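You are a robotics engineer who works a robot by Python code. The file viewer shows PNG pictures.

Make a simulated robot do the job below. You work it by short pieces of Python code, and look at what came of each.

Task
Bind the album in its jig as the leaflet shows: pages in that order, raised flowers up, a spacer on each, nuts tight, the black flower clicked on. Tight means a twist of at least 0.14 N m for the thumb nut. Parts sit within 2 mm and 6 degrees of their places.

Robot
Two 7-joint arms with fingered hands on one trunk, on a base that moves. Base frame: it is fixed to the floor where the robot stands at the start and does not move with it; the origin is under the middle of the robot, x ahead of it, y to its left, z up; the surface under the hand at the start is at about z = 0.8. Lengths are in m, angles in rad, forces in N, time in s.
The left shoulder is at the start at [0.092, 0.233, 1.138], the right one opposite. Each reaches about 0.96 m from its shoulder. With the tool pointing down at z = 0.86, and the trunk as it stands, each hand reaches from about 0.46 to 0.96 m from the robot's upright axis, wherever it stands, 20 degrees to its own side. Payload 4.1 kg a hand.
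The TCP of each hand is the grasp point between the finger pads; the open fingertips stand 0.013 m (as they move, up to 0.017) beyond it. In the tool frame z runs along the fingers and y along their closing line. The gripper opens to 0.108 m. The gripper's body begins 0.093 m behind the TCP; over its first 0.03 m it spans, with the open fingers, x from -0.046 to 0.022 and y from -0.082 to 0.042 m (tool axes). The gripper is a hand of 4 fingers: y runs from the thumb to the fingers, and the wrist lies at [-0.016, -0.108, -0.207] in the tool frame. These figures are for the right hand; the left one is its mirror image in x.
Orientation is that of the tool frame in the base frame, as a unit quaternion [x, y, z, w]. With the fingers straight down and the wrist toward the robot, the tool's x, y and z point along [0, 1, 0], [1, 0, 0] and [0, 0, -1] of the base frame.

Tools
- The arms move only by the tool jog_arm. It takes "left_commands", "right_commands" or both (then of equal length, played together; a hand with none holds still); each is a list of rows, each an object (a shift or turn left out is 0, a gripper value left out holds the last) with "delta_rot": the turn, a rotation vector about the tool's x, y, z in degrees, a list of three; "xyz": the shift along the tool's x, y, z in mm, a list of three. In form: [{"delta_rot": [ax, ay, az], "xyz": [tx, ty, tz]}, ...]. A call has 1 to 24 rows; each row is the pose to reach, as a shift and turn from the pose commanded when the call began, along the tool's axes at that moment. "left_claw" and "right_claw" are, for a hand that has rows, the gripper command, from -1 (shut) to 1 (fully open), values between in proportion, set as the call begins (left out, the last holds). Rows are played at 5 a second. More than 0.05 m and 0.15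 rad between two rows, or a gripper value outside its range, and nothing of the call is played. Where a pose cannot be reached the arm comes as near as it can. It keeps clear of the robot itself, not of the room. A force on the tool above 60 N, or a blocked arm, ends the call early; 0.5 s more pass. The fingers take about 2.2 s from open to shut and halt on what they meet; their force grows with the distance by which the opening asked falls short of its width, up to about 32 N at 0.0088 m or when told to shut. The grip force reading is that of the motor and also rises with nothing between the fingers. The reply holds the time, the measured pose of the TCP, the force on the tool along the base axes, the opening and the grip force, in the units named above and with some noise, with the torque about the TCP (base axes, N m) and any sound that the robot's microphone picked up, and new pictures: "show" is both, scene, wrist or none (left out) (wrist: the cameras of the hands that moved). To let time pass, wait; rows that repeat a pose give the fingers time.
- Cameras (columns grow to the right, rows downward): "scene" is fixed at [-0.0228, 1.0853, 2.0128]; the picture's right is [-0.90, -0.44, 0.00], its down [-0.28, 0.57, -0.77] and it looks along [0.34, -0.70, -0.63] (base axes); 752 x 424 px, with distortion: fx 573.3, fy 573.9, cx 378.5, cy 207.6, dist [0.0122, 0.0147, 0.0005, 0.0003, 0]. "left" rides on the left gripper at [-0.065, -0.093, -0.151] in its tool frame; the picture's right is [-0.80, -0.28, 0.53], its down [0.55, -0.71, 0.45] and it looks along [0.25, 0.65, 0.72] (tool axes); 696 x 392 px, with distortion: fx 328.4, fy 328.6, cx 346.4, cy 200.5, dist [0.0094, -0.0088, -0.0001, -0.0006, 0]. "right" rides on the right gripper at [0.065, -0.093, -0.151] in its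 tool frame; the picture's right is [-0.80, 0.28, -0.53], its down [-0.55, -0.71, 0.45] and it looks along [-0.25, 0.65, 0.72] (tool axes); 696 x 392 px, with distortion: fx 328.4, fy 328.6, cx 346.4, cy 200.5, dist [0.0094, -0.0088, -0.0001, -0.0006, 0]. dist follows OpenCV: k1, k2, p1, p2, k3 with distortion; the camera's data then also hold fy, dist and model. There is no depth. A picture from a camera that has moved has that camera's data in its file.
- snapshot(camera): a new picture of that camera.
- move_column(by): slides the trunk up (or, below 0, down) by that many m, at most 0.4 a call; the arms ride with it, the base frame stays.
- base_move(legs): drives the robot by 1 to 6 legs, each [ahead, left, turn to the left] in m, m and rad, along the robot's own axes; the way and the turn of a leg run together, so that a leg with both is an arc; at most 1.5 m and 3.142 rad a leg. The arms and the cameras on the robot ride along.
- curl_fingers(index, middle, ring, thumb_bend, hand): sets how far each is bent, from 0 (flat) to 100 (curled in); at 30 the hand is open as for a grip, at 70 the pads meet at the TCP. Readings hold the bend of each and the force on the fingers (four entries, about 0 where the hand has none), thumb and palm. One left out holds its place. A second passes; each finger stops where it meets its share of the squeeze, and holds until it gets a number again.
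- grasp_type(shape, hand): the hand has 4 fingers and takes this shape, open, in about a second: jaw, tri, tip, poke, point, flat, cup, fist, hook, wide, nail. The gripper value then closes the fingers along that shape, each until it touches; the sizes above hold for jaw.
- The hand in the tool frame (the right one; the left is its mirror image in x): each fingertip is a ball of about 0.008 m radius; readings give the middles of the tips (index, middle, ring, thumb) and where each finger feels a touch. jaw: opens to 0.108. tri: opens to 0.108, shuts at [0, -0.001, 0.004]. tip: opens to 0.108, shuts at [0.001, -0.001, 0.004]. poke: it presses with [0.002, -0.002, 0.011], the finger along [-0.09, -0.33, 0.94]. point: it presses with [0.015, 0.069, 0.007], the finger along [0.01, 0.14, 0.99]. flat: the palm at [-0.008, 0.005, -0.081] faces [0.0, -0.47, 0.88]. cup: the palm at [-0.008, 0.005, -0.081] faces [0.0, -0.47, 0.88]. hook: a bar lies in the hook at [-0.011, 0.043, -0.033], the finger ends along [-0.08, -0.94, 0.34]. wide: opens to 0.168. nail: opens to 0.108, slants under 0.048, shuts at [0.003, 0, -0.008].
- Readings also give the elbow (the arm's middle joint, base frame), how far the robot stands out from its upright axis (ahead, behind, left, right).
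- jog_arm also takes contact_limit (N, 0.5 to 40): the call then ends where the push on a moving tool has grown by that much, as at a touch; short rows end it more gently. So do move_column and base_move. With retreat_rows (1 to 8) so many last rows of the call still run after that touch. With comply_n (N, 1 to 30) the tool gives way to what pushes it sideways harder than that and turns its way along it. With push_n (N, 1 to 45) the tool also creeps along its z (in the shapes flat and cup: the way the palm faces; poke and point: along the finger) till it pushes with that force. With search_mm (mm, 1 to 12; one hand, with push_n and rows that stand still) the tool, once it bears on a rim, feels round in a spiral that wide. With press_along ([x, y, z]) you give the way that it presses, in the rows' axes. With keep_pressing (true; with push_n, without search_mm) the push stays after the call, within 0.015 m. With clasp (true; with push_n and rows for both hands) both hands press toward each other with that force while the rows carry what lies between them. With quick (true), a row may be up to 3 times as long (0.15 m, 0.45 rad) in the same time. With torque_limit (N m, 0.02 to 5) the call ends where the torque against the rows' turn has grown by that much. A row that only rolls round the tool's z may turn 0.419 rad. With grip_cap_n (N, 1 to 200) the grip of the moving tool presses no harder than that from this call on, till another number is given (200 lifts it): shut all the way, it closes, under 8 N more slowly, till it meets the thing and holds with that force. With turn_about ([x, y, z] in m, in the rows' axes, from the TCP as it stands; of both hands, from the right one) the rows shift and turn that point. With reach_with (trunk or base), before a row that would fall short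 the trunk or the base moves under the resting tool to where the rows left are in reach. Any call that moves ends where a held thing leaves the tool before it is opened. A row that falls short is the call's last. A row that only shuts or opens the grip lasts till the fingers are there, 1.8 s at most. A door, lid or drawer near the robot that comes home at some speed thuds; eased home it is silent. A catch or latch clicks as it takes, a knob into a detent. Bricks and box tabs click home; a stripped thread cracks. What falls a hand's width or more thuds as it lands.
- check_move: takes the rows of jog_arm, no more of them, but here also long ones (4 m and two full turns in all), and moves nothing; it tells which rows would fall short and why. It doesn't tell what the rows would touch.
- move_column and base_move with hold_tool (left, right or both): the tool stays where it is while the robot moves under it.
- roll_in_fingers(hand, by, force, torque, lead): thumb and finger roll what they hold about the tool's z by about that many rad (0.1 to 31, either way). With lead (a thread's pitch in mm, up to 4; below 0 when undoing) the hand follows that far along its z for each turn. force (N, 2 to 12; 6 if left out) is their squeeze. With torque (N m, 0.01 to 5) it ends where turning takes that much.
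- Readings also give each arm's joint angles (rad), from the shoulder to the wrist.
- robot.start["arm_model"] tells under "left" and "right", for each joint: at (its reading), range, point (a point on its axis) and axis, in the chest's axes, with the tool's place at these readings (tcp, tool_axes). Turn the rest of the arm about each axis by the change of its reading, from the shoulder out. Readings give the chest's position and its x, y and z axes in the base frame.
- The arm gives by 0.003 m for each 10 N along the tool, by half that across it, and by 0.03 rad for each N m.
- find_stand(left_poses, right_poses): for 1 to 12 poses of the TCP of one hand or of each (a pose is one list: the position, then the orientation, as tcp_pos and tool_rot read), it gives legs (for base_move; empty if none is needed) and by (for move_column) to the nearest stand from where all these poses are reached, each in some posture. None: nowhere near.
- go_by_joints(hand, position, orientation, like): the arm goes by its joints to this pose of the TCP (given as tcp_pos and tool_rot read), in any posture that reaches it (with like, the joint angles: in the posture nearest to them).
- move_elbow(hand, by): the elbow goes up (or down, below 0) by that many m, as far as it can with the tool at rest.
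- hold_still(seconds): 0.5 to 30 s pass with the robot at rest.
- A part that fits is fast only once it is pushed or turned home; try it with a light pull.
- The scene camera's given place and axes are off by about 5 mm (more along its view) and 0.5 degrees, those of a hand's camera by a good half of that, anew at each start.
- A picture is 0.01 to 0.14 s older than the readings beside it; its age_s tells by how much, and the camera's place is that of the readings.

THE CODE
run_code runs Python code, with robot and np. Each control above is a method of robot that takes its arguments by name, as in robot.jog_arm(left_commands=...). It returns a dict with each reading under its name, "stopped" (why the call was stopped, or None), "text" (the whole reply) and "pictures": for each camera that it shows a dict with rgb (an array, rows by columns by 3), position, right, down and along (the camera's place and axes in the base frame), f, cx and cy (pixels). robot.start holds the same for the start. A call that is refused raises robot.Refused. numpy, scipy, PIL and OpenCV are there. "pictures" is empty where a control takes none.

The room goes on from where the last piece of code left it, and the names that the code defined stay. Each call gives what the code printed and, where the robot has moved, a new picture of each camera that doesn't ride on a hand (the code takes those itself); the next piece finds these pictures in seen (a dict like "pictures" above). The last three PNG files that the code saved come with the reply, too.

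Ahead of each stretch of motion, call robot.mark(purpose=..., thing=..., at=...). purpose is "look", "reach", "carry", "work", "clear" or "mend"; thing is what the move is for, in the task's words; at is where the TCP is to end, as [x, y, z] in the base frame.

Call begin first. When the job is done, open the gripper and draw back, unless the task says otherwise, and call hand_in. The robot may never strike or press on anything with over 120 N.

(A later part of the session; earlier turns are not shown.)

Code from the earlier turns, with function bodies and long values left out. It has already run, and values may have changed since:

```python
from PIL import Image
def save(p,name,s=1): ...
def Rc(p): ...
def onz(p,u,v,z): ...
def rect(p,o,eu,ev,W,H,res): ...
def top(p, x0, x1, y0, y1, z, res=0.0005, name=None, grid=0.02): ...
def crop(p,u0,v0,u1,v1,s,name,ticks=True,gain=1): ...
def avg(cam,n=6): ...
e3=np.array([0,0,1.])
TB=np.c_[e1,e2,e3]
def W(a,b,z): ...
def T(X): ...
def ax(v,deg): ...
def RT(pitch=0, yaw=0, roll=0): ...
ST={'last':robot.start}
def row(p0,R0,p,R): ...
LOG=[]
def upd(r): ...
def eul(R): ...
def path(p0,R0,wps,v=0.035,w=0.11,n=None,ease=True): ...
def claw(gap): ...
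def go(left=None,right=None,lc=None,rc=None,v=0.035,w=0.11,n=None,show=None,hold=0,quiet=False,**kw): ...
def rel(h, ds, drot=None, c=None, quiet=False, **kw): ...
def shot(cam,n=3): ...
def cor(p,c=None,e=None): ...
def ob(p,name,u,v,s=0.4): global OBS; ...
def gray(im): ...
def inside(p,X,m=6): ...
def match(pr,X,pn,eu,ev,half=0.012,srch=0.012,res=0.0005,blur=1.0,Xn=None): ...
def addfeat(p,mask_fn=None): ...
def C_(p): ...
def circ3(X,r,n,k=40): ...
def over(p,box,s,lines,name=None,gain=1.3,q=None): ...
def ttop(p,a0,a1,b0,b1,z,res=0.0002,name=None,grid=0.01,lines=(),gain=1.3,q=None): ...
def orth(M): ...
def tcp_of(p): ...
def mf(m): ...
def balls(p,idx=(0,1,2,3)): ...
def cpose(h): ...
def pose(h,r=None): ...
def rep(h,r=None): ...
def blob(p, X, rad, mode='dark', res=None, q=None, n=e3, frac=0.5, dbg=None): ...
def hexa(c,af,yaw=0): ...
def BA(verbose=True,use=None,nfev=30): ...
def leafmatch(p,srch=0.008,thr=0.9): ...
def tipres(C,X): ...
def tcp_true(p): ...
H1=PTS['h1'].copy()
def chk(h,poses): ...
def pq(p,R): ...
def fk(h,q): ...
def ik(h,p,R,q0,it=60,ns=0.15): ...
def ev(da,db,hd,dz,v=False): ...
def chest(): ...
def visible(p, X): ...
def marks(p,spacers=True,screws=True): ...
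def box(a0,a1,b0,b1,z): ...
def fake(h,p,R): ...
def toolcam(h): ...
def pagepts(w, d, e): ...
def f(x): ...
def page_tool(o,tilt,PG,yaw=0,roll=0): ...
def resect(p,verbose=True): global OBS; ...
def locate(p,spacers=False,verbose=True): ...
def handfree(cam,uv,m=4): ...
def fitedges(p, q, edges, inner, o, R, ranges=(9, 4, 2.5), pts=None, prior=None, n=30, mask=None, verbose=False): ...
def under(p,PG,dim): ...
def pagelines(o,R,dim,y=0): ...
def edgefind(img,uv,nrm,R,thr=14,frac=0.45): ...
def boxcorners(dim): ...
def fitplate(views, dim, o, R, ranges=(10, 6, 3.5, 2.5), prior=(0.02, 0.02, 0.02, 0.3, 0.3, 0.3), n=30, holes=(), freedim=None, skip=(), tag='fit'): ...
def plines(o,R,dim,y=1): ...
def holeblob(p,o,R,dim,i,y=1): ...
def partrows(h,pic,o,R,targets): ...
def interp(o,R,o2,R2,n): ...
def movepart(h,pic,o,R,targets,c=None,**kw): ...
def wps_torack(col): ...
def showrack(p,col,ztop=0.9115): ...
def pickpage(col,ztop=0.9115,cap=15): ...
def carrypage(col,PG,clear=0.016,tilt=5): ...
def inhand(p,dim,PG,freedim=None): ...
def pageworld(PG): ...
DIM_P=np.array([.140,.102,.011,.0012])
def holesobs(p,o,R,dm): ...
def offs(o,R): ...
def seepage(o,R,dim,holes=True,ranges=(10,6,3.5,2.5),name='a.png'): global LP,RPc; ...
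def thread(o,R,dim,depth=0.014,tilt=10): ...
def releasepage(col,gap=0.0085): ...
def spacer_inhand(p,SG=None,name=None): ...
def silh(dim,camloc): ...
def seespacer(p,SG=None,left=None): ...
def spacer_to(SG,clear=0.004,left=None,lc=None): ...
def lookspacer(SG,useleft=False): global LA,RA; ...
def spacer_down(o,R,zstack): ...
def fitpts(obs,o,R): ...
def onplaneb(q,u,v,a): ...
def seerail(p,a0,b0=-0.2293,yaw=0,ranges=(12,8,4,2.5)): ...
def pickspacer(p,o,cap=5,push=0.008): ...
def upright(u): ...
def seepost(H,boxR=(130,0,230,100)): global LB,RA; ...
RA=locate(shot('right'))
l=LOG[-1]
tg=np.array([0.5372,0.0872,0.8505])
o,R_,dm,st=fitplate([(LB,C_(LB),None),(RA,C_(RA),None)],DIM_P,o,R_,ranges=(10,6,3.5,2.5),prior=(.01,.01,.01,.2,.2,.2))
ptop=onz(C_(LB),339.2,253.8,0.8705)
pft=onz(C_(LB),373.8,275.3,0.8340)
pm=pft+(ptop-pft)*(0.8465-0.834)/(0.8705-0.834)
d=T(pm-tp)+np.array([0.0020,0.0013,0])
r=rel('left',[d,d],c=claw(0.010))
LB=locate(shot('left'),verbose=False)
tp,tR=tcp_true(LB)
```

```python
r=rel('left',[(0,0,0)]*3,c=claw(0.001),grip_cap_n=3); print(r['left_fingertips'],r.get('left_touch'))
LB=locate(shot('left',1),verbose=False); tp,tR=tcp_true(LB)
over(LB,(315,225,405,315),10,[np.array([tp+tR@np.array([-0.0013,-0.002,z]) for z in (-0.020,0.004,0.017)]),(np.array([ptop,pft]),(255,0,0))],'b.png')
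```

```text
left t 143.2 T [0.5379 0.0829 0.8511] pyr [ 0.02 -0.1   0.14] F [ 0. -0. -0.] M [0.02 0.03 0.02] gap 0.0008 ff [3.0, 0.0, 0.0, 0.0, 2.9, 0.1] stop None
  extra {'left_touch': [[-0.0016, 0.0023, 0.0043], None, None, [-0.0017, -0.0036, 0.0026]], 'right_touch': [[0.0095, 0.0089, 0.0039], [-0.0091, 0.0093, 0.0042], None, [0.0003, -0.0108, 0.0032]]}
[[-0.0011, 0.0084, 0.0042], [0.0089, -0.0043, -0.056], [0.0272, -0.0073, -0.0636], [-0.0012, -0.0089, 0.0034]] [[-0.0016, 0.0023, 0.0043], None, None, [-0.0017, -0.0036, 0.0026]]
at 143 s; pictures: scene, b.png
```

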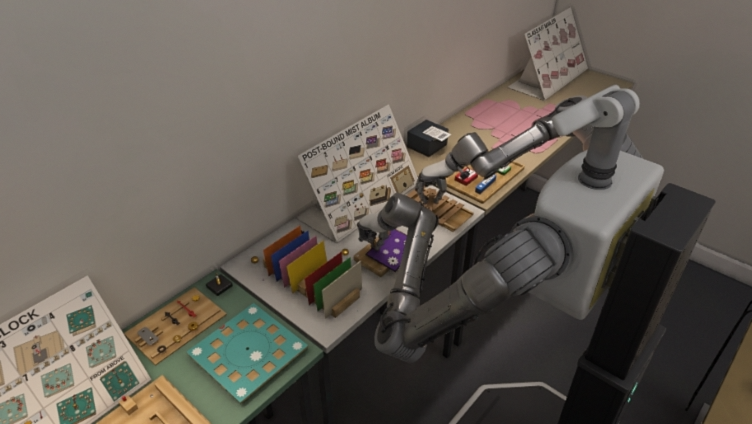

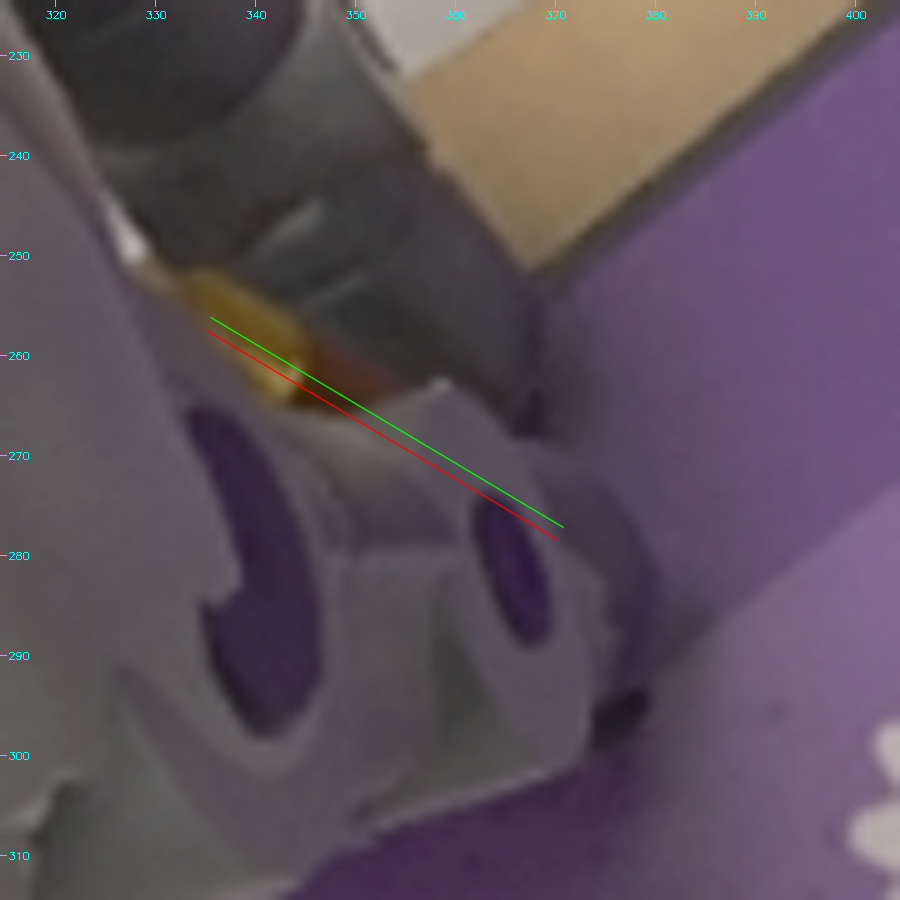

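```python
RA=locate(shot('right',1),verbose=False)
o,R_,dm,st=fitplate([(LB,C_(LB),None),(RA,C_(RA),None)],DIM_P,o,R_,ranges=(6,3.5,2.5),prior=(.01,.01,.01,.2,.2,.2))
print(T(o).round(4),eul(R_),st, T(o+R_@np.array([.04,0,0])).round(4), T(o+R_@np.array([-.04,0,0])).round(4))
tp,tR=tcp_true(LB); pg=tp+tR@np.array([-0.0014,-0.0005,0.0037]); print('grip',T(pg).round(4))
d=T(H1-pg); d[2]=0.0015; print(d)
robot.mark(purpose='mend',thing='left post',at=list(tp+TB@d))
r=rel('left',[d*[0.15,0.15,1],d*[0.55,0.55,1],d*[0.9,0.9,1],d]); print(r['left_fingertips'],r.get('left_touch'))
LB=locate(shot('left',1),verbose=False);RA=locate(shot('right',1),verbose=False); tp,tR=tcp_true(LB); pg=tp+tR@np.array([-0.0014,-0.0005,0.0037]); print('grip',T(pg).round(4))
o,R_,dm,st=fitplate([(LB,C_(LB),None),(RA,C_(RA),None)],DIM_P,W(0.547,0.045,0.835),RT(98,0),ranges=(12,8,6,3.5,2.5),prior=(.01,.01,.01,.2,.2,.2))
print(T(o).round(4),eul(R_),st, T(o+R_@np.array([.04,0,0])).round(4), T(o+R_@np.array([-.04,0,0])).round(4))
over(LB,(315,225,405,315),10,[np.array([H1,H1+e3*0.05])]+plines(o,R_,DIM_P),'b.png')
a=over(LB,(330,120,696,372),3,plines(o,R_,DIM_P)); b=over(RA,(0,0,260,252),3,plines(o,R_,DIM_P))
Image.fromarray(np.hstack([a,b])).save('a.png')
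```

```text
[0.5414 0.0435 0.8343] [97.72  7.76 -0.99] [(62, 49, 0.11), (56, 37, 0.25)] [0.536  0.0831 0.8336] [0.5468 0.0038 0.835 ]
grip [0.5368 0.0829 0.8469]
[0.01128439 0.00240496 0.0015    ]
left t 144.5 T [0.5491 0.0872 0.8519] pyr [ 0.04 -0.    0.13] F [ 0.7 -0.8  0.2] M [0.02 0.01 0.02] gap 0.0009 ff [3.0, 0.0, 0.0, 0.0, 3.0, 0.1] stop None
  extra {'left_touch': [[-0.0006, 0.0021, 0.0044], None, None, [-0.0008, -0.0028, 0.0041]], 'right_touch': [[0.0093, 0.0089, 0.0038], [-0.0089, 0.0102, 0.0043], None, [0.001, -0.0111, 0.0043]]}
[[-0.0011, 0.0084, 0.0042], [0.0094, -0.0038, -0.0566], [0.0272, -0.0073, -0.0636], [-0.0012, -0.0089, 0.0034]] [[-0.0006, 0.0021, 0.0044], None, None, [-0.0008, -0.0028, 0.0041]]
grip [0.5478 0.0856 0.8477]
[0.5481 0.0454 0.8346] [97.25  1.78 -0.32] [(64, 43, 0.15), (57, 43, 0.21)] [0.5468 0.0854 0.8344] [0.5493 0.0054 0.8348]
at 145 s; pictures: scene, b.png, a.png
```

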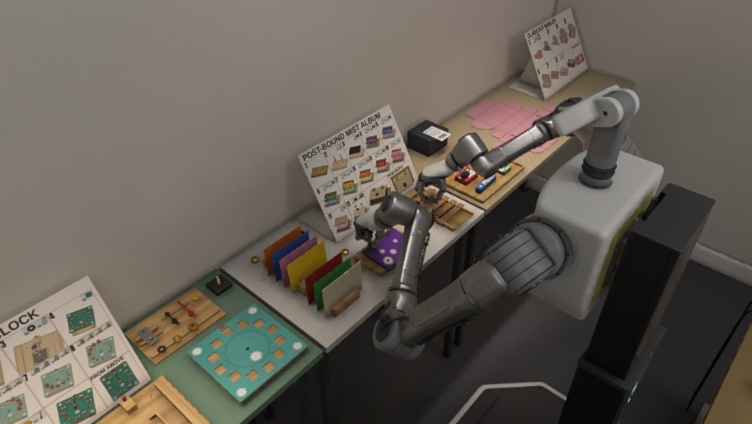

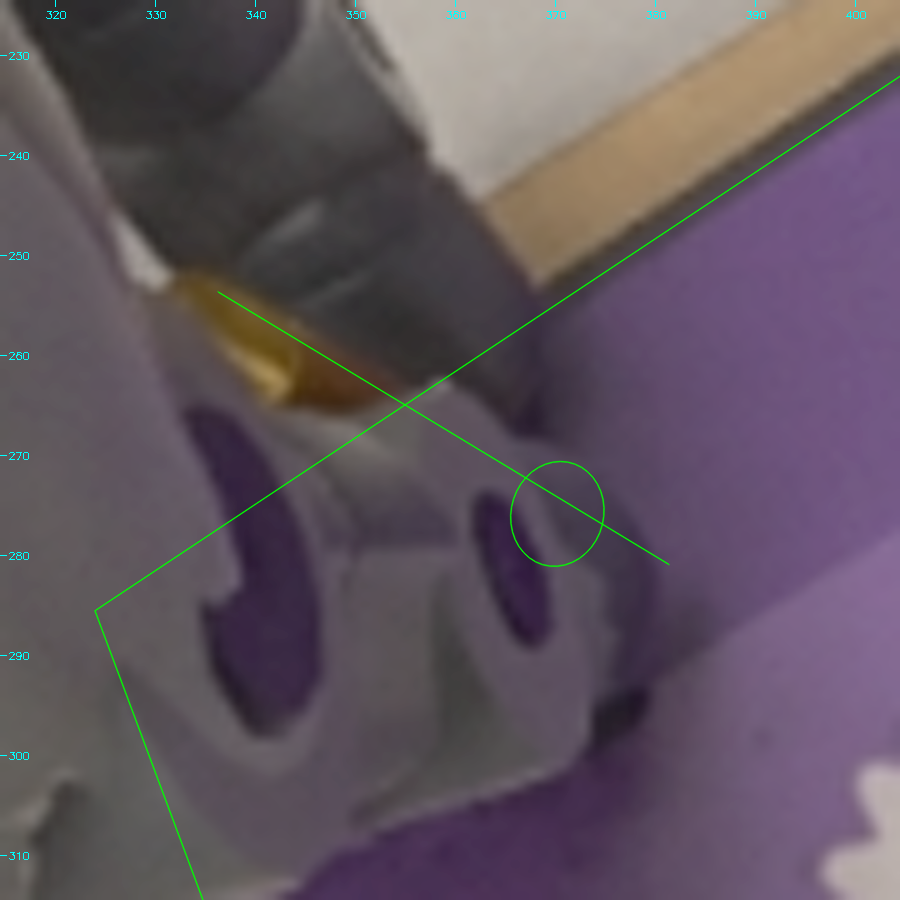

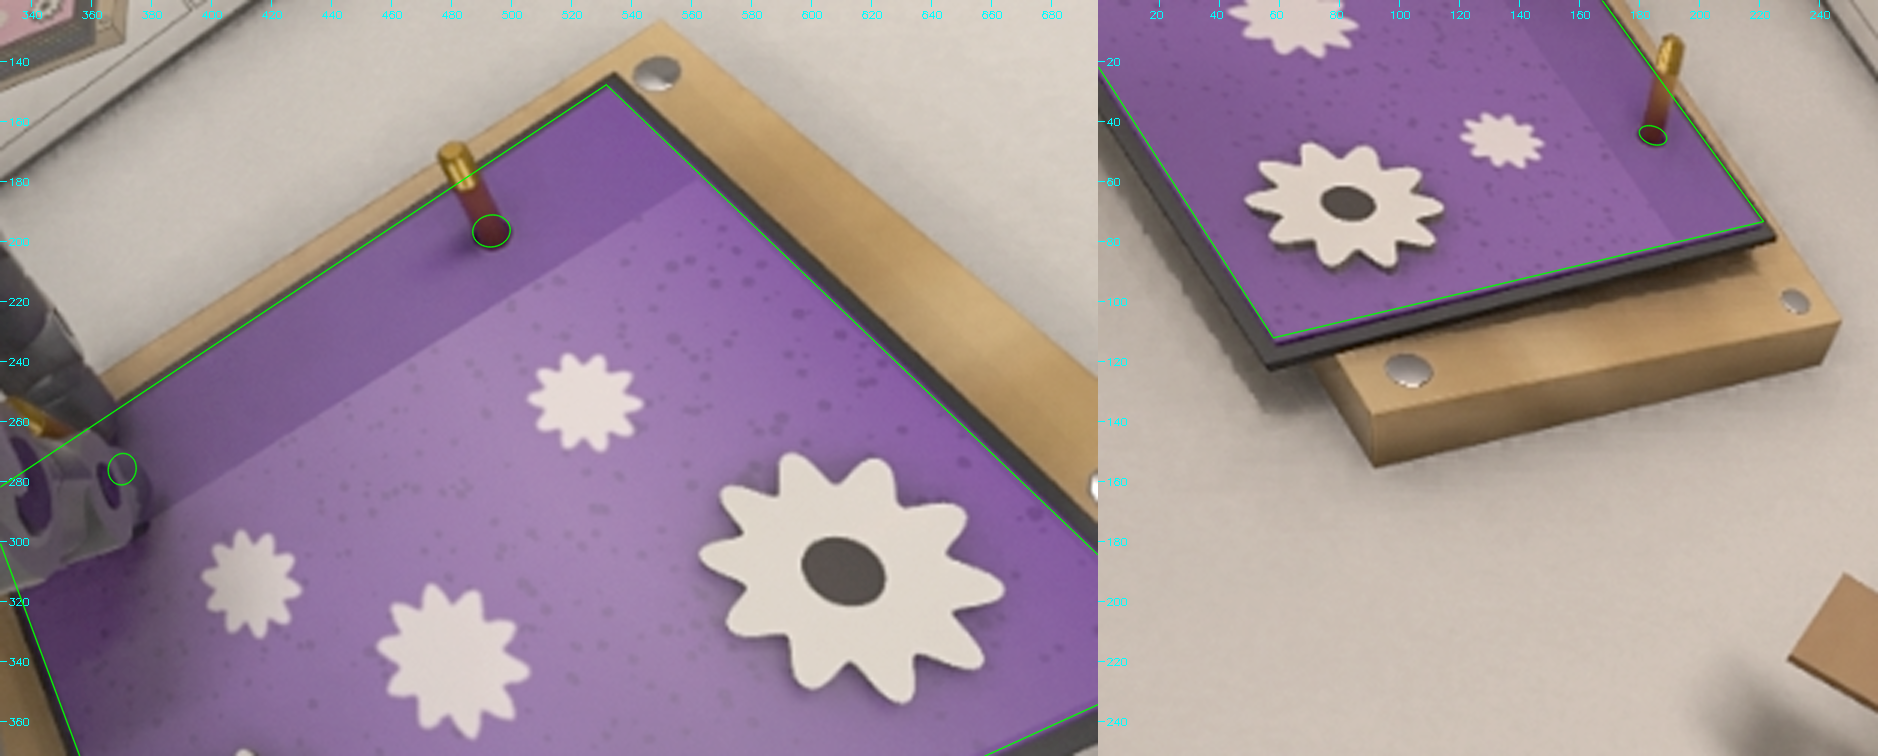

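```python
def pagefit():
    global LB,RA,o,R_
    LB=locate(shot('left',1),verbose=False);RA=locate(shot('right',1),verbose=False); tp,tR=tcp_true(LB); pg=tp+tR@np.array([-0.0012,-0.0005,0.0037]); print('grip',T(pg).round(4))
    o,R_,dm,st=fitplate([(LB,C_(LB),None),(RA,C_(RA),None)],DIM_P,o,R_,ranges=(14,10,6,3.5,2.5),prior=(.01,.01,.01,.2,.2,.2))
    print(T(o).round(4),eul(R_),st, T(o+R_@np.array([.04,0,0])).round(4), T(o+R_@np.array([-.04,0,0])).round(4))
    over(LB,(315,225,405,315),10,[np.array([H1,H1+e3*0.05])]+plines(o,R_,DIM_P),'b.png')
    a=over(LB,(330,120,696,372),3,plines(o,R_,DIM_P)); b=over(RA,(0,0,260,252),3,plines(o,R_,DIM_P))
    Image.fromarray(np.hstack([a,b])).save('a.png')
r=rel('left',[(0.0014,-0.0003,0),(0.0014,-0.0003,-0.002),(0.0014,-0.0003,-0.004),(0.0014,-0.0003,-0.006),(0.0014,-0.0003,-0.008),(0.0014,-0.0003,-0.0095)],contact_limit=1.8); print(r['left_fingertips'],r.get('left_touch'))
pagefit()
```

```text
left t 145.9 T [0.5495 0.0874 0.8476] pyr [-0.02 -0.07  0.21] F [-0.   1.6  1.5] M [ 0.   -0.01  0.05] gap 0.0013 ff [3.0, 0.0, 0.0, 0.0, 3.5, 0.1] stop stopped in row 4 (left hand): the force on the tool changed by as much as was asked; the commanded pose now lies on the row's line, as far along as the tool got
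  extra {'left_touch': [[-0.0008, 0.0024, 0.0036], None, None, [-0.0012, -0.0035, 0.0045]], 'right_touch': [[0.0087, 0.0089, 0.0035], [-0.0086, 0.01, 0.0046], None, [-0.0004, -0.0108, 0.0027]], 'stopped in row 4 (left hand)': "the force on the tool changed by as much as was asked; the commanded pose now lies on the row's line, as far along as the tool got"}
[[-0.0011, 0.0084, 0.0042], [0.0094, -0.0038, -0.0566], [0.0272, -0.0073, -0.0636], [-0.0007, -0.0097, 0.0043]] [[-0.0008, 0.0024, 0.0036], None, None, [-0.0012, -0.0035, 0.0045]]
grip [0.5501 0.0856 0.8451]
[0.5486 0.0451 0.8327] [95.96  0.25  0.18] [(53, 36, 0.12), (56, 43, 0.11)] [0.5484 0.0851 0.8328] [0.5488 0.0051 0.8326]
at 146 s; pictures: scene, b.png, a.png
```

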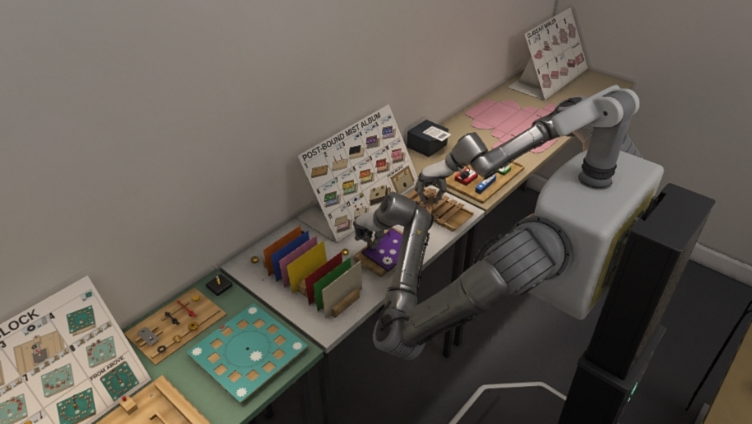

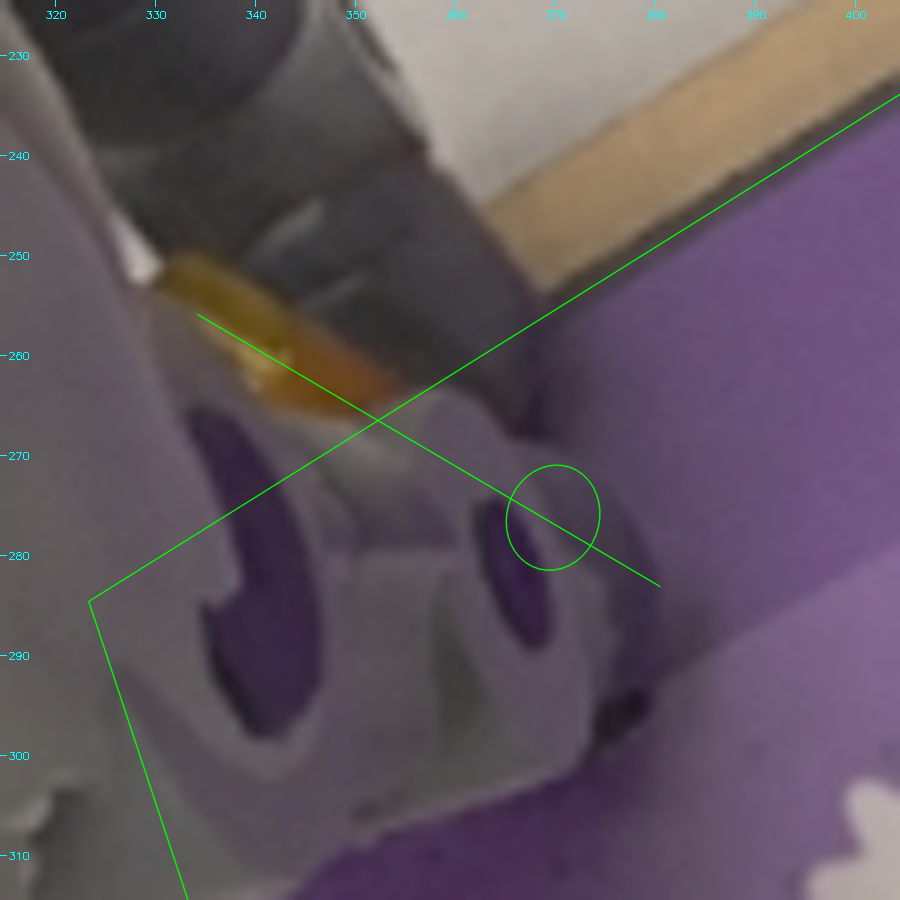

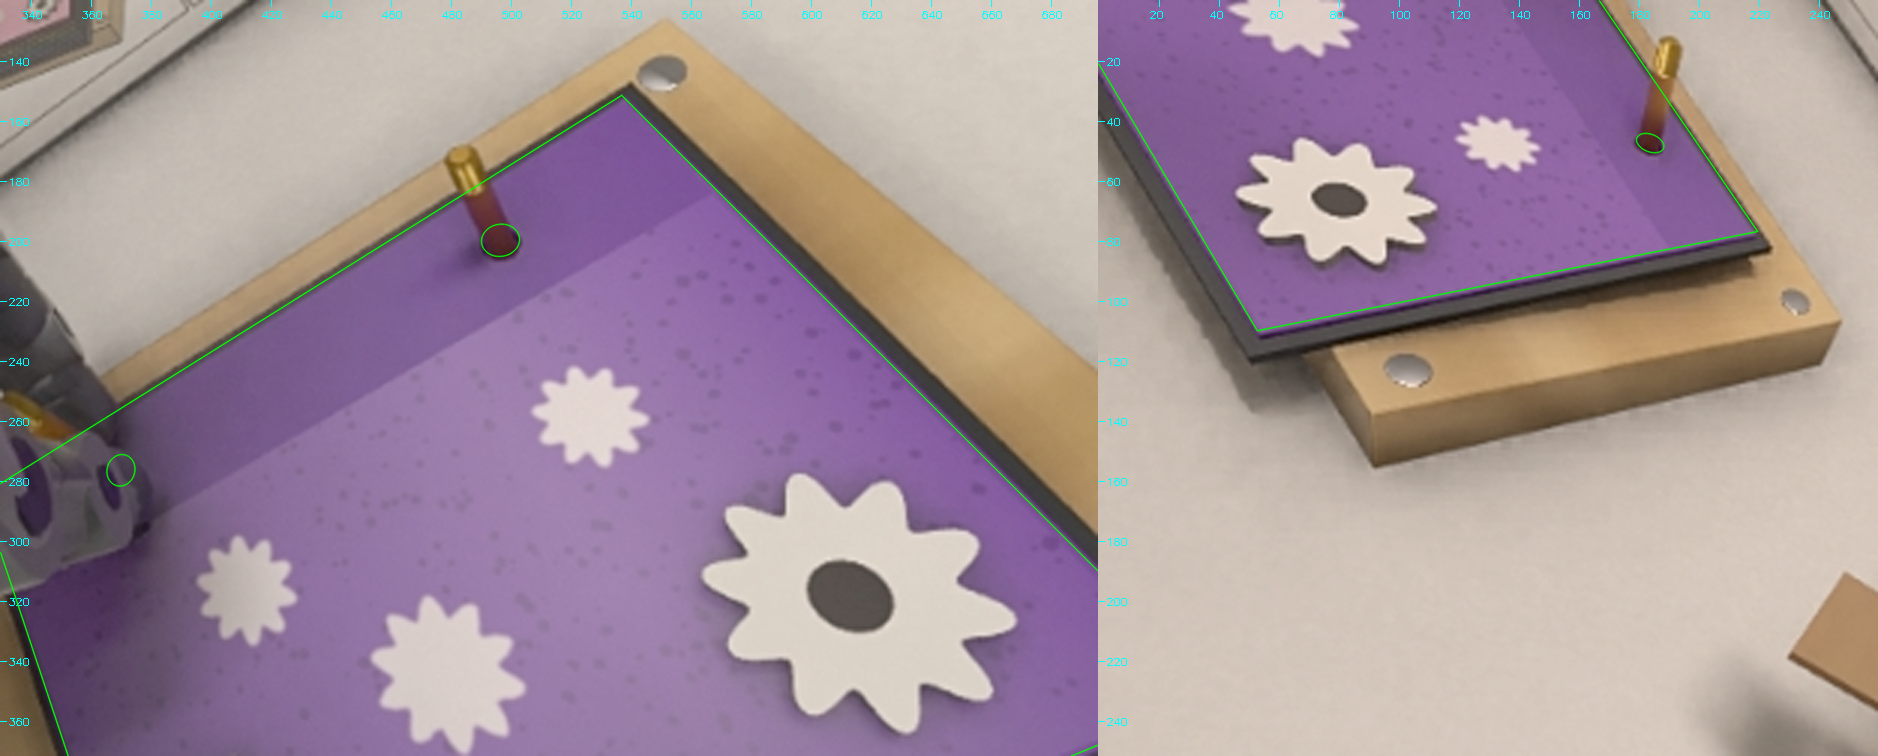

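```python
print(ST['last']["left joints allow a turn about the tool's z of"])
robot.mark(purpose='mend',thing='left post',at=list(W(0.549,0.087,0.841)))
rows=[{'xyz':[0,-0.8*min(1,(i+1)/2),0],'delta_rot':[0,0,4.5*(i+1)]} for i in range(5)]
r=upd(robot.jog_arm(left_commands=rows,turn_about=[-0.0012,-0.0005,0.0],push_n=1.2)); rep('left'); print(r['left_fingertips'])
pagefit()
```

```text
[4.363, -1.047]
left t 147.4 T [0.5483 0.0871 0.8476] pyr [  0.18 -22.73   0.15] F [0.3 1.  2. ] M [ 0.02 -0.06  0.01] gap 0.0013 ff [3.6, 0.1, 0.0, 0.0, 3.0, 0.0] stop None
  extra {'left_touch': [[-0.0018, 0.0014, 0.0036], None, None, [0.0005, -0.003, 0.004]], 'right_touch': [[0.0093, 0.0093, 0.0035], [-0.0089, 0.0106, 0.0045], None, [0.0004, -0.0104, 0.0026]]}
[[-0.0011, 0.0084, 0.0042], [0.0094, -0.0038, -0.0566], [0.0272, -0.0073, -0.0636], [-0.001, -0.0093, 0.0026]]
grip [0.5487 0.0864 0.8443]
[0.548  0.0457 0.8327] [95.82  0.38  0.47] [(81, 69, 0.13), (56, 39, 0.41)] [0.5477 0.0857 0.833 ] [0.5482 0.0057 0.8323]
at 147 s; pictures: scene, b.png, a.png
```

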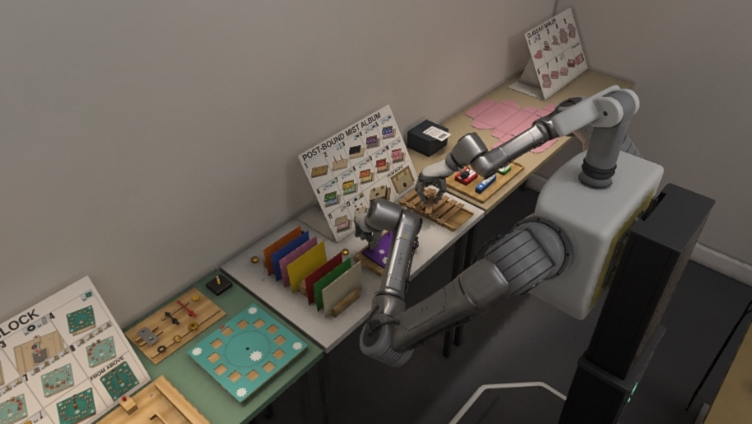

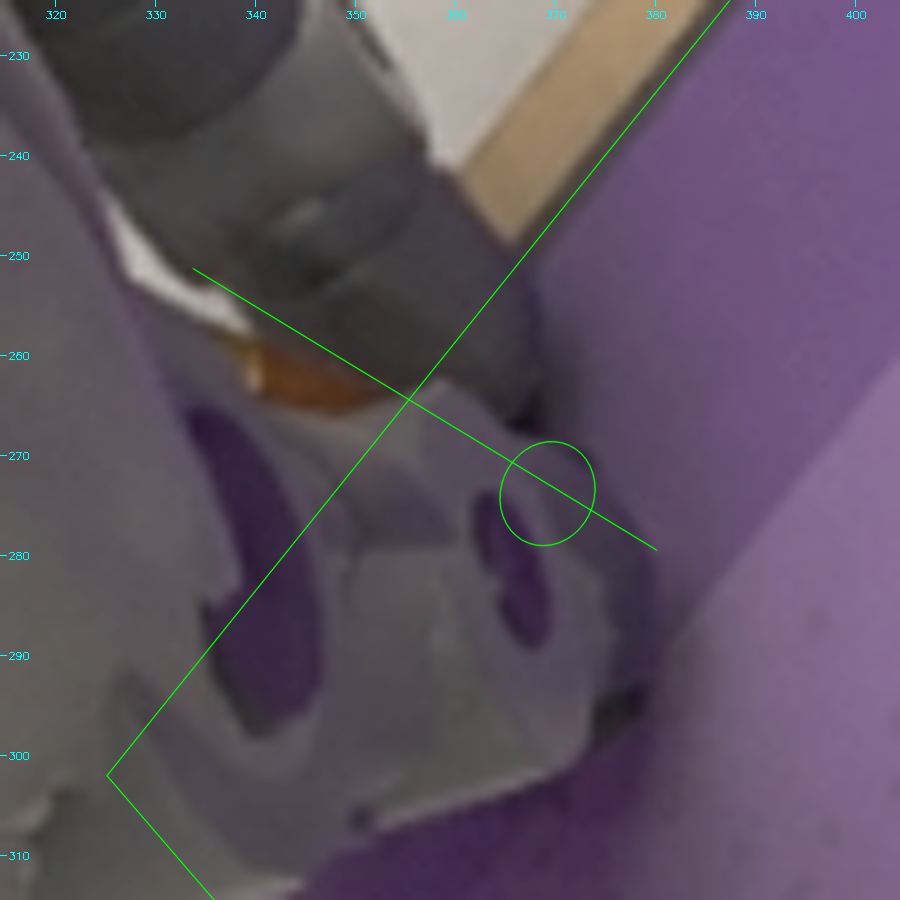

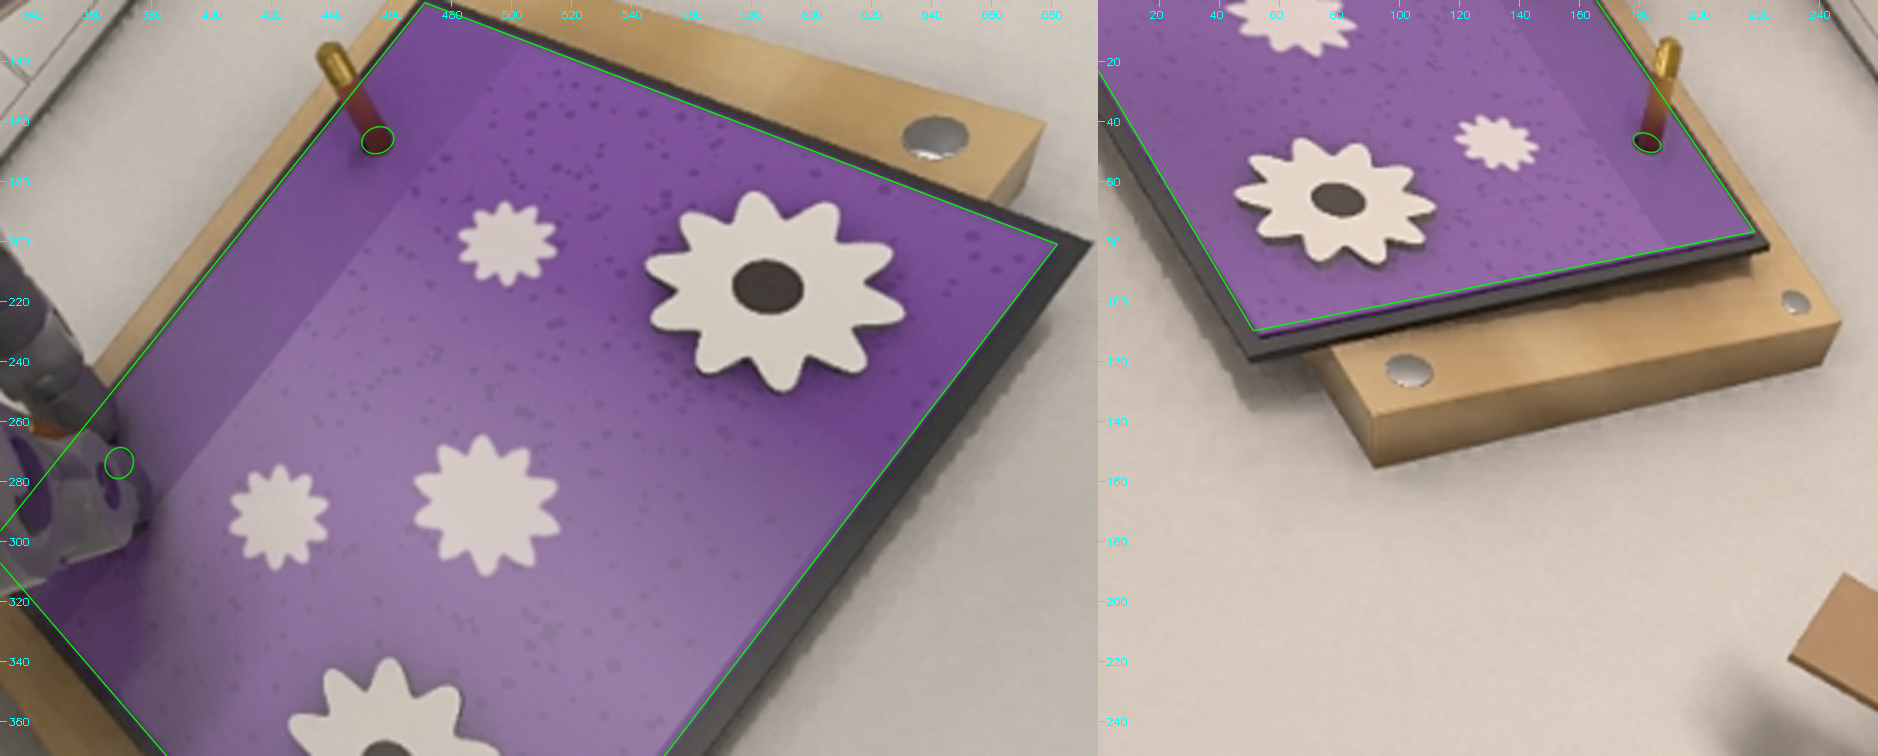

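```python
print(T(onz(C_(LB),331,257.5,0.8705)).round(4))
tp,tR=tcp_true(LB); dl=tR.T@TB@np.array([0.0,-0.0012,0.0])*1000
rows=[{'xyz':[float(dl[0]*min(1,(i+1)/2)),float(dl[1]*min(1,(i+1)/2)),0],'delta_rot':[0,0,4.0*(i+1)]} for i in range(7)]
r=upd(robot.jog_arm(left_commands=rows,turn_about=[-0.001,-0.0007,0.0],push_n=1.0)); rep('left'); print(r['left_fingertips'])
pagefit(); save(LB,'c.png',2)
```

```text
[0.5469 0.0884 0.8705]
left t 149.3 T [0.55   0.0853 0.8466] pyr [ -0.15 -50.32  -0.12] F [ 0.2 -0.5 -0.1] M [-0.01  0.06  0.02] gap 0.0013 ff [3.0, 0.0, 0.0, 0.1, 3.1, 0.0] stop None
  extra {'left_touch': [[0.0004, 0.0022, 0.0033], None, None, [-0.0002, -0.0034, 0.0046]], 'right_touch': [[0.01, 0.0089, 0.004], [-0.0098, 0.0089, 0.004], None, [-0.0002, -0.0109, 0.0023]]}
[[-0.0011, 0.0084, 0.0042], [0.0094, -0.0038, -0.0566], [0.0272, -0.0073, -0.0636], [-0.001, -0.0093, 0.0026]]
grip [0.5482 0.0845 0.8433]
[0.5482 0.0461 0.8292] [94.29  0.25 -0.62] [(100, 68, 0.2), (57, 40, 0.17)] [0.5481 0.0861 0.8287] [0.5484 0.0061 0.8296]
at 149 s; pictures: scene, b.png, a.png, c.png
```

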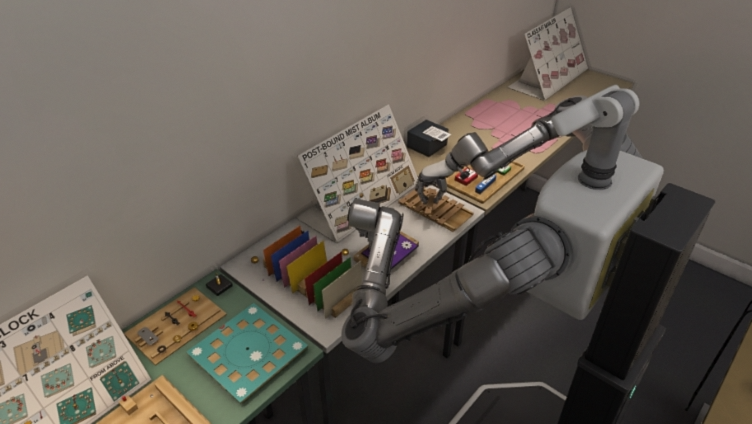

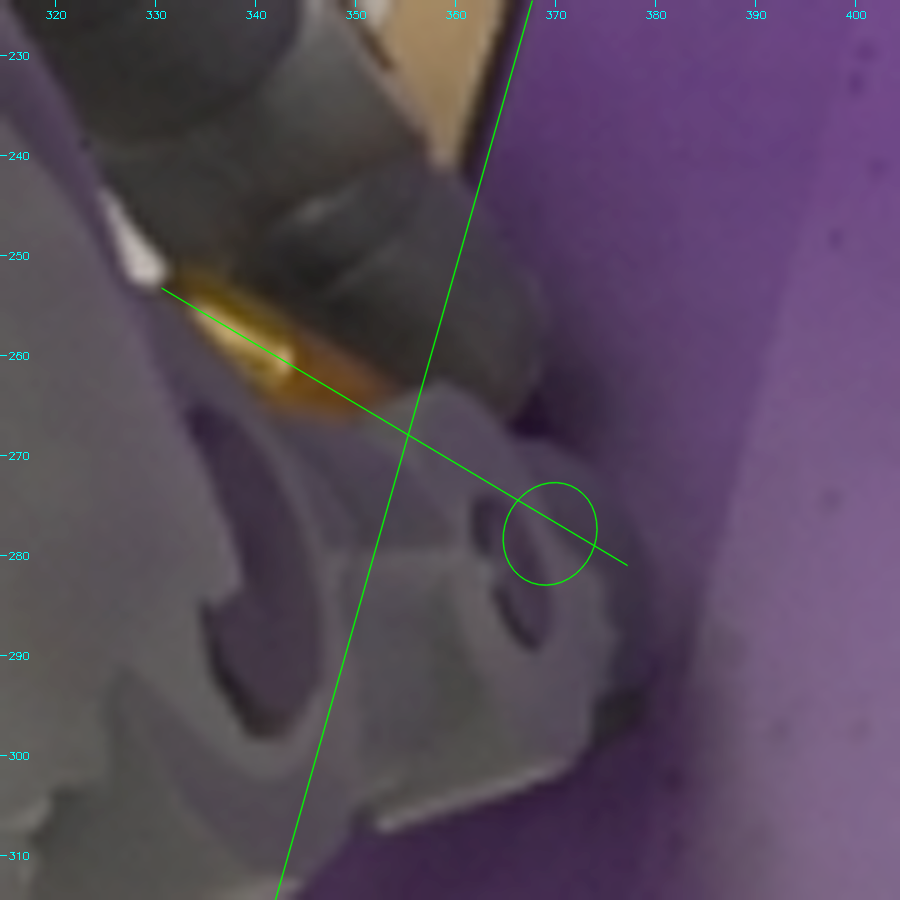

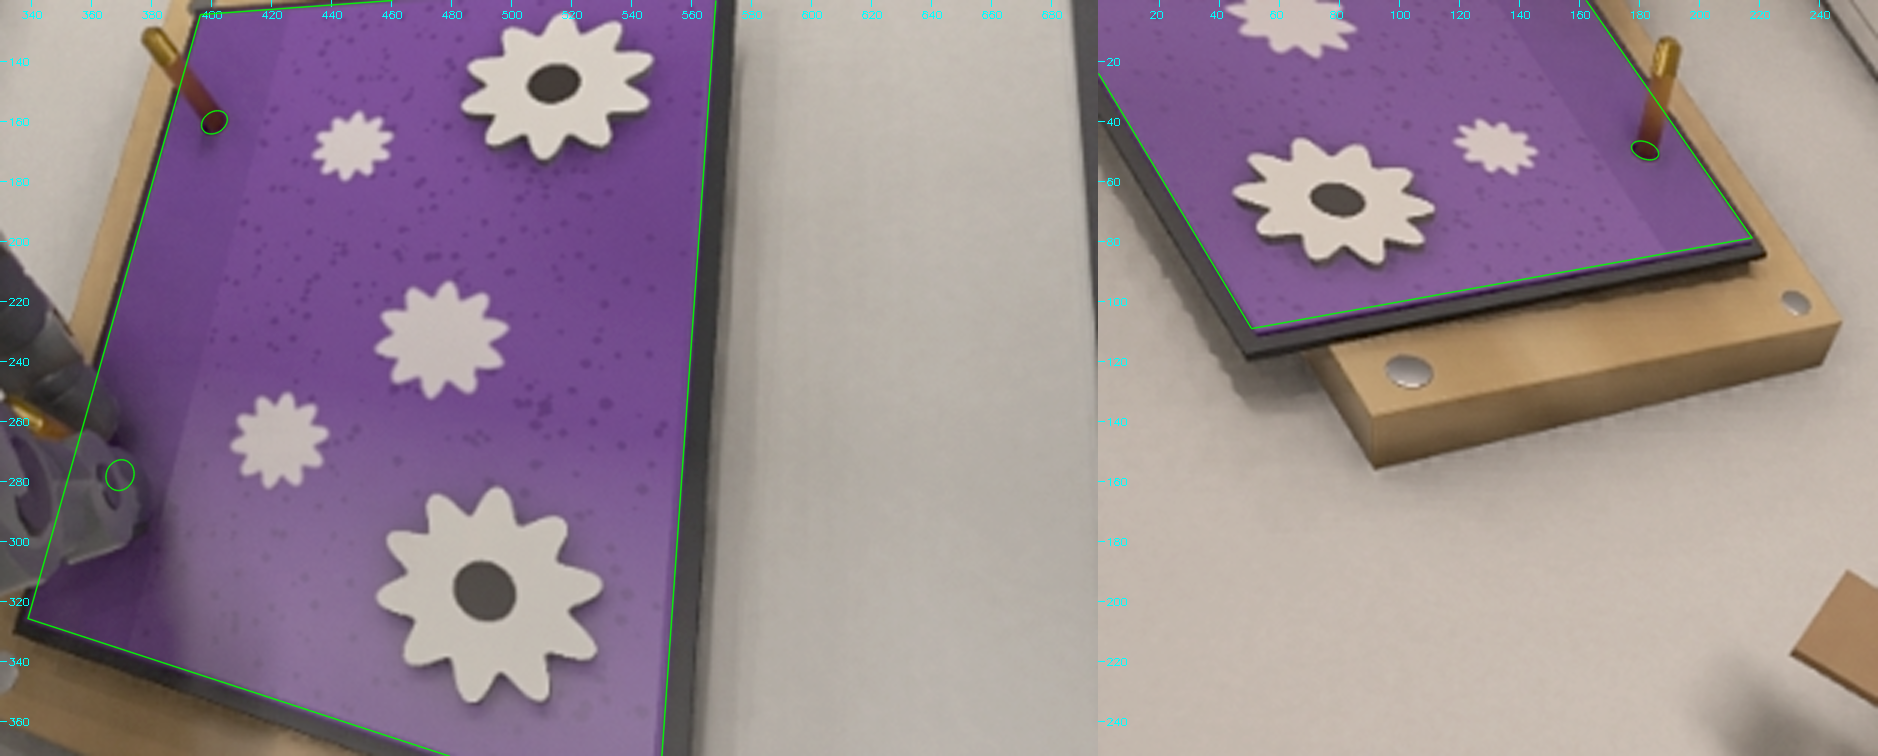

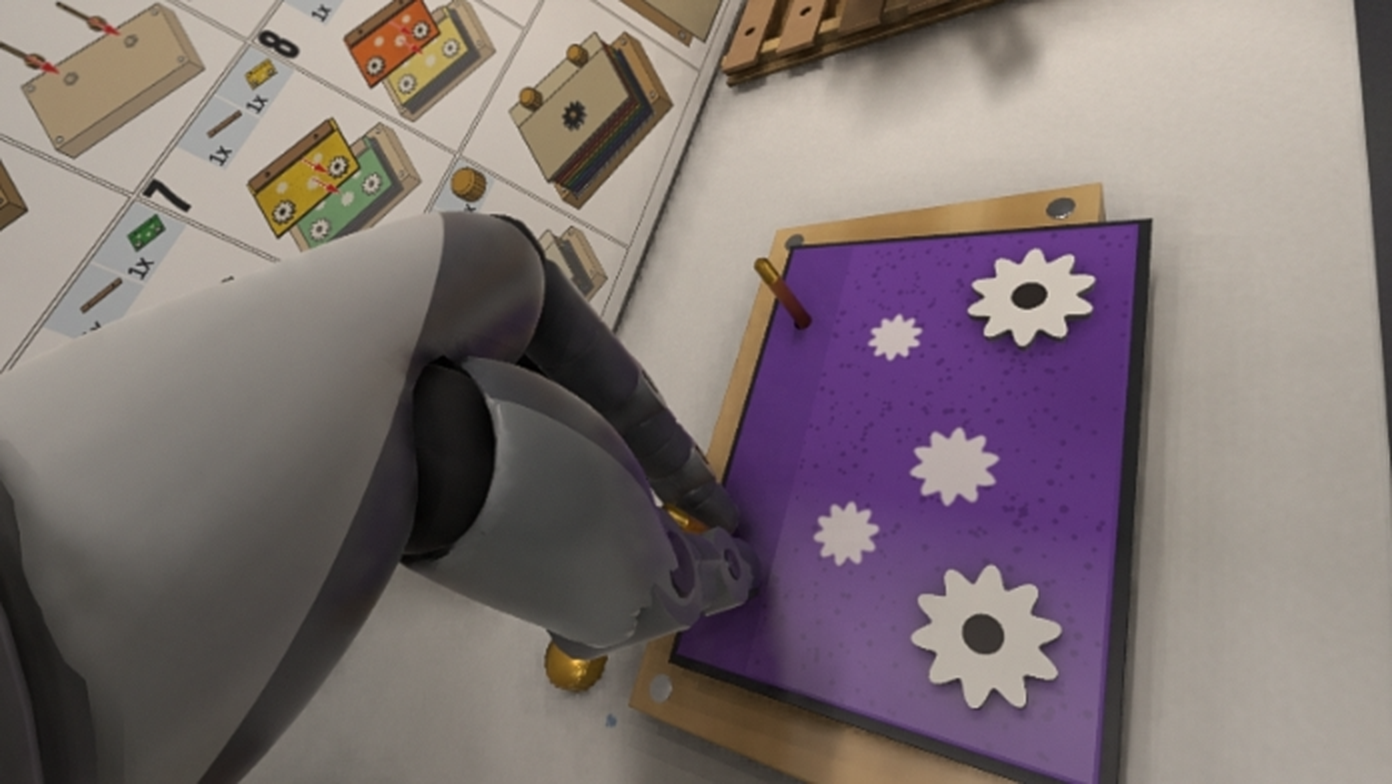

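```python
r=rel('left',[(0,0.0003,-0.0025),(0,0.0005,-0.0045),(0,0.0005,-0.0058)],contact_limit=2.0)
pagefit()
```

```text
left t 150.4 T [0.5502 0.0867 0.8418] pyr [ -0.18 -50.23  -0.21] F [-0.2 -1.3 -0.4] M [-0.02 -0.01  0.02] gap 0.0013 ff [3.2, 0.1, 0.1, 0.0, 3.0, 0.0] stop None
  extra {'left_touch': [[-0.0008, 0.0018, 0.004], None, None, [0.0001, -0.0028, 0.0032]], 'right_touch': [[0.0083, 0.008, 0.0036], [-0.0083, 0.0099, 0.0048], None, [0.0005, -0.0113, 0.0044]]}
grip [0.5483 0.0855 0.8387]
[0.5485 0.0462 0.8245] [90.74  0.39 -0.42] [(98, 67, 0.24), (58, 39, 0.24)] [0.5482 0.0862 0.8242] [0.5488 0.0062 0.8248]
at 150 s; pictures: scene, b.png, a.png
```

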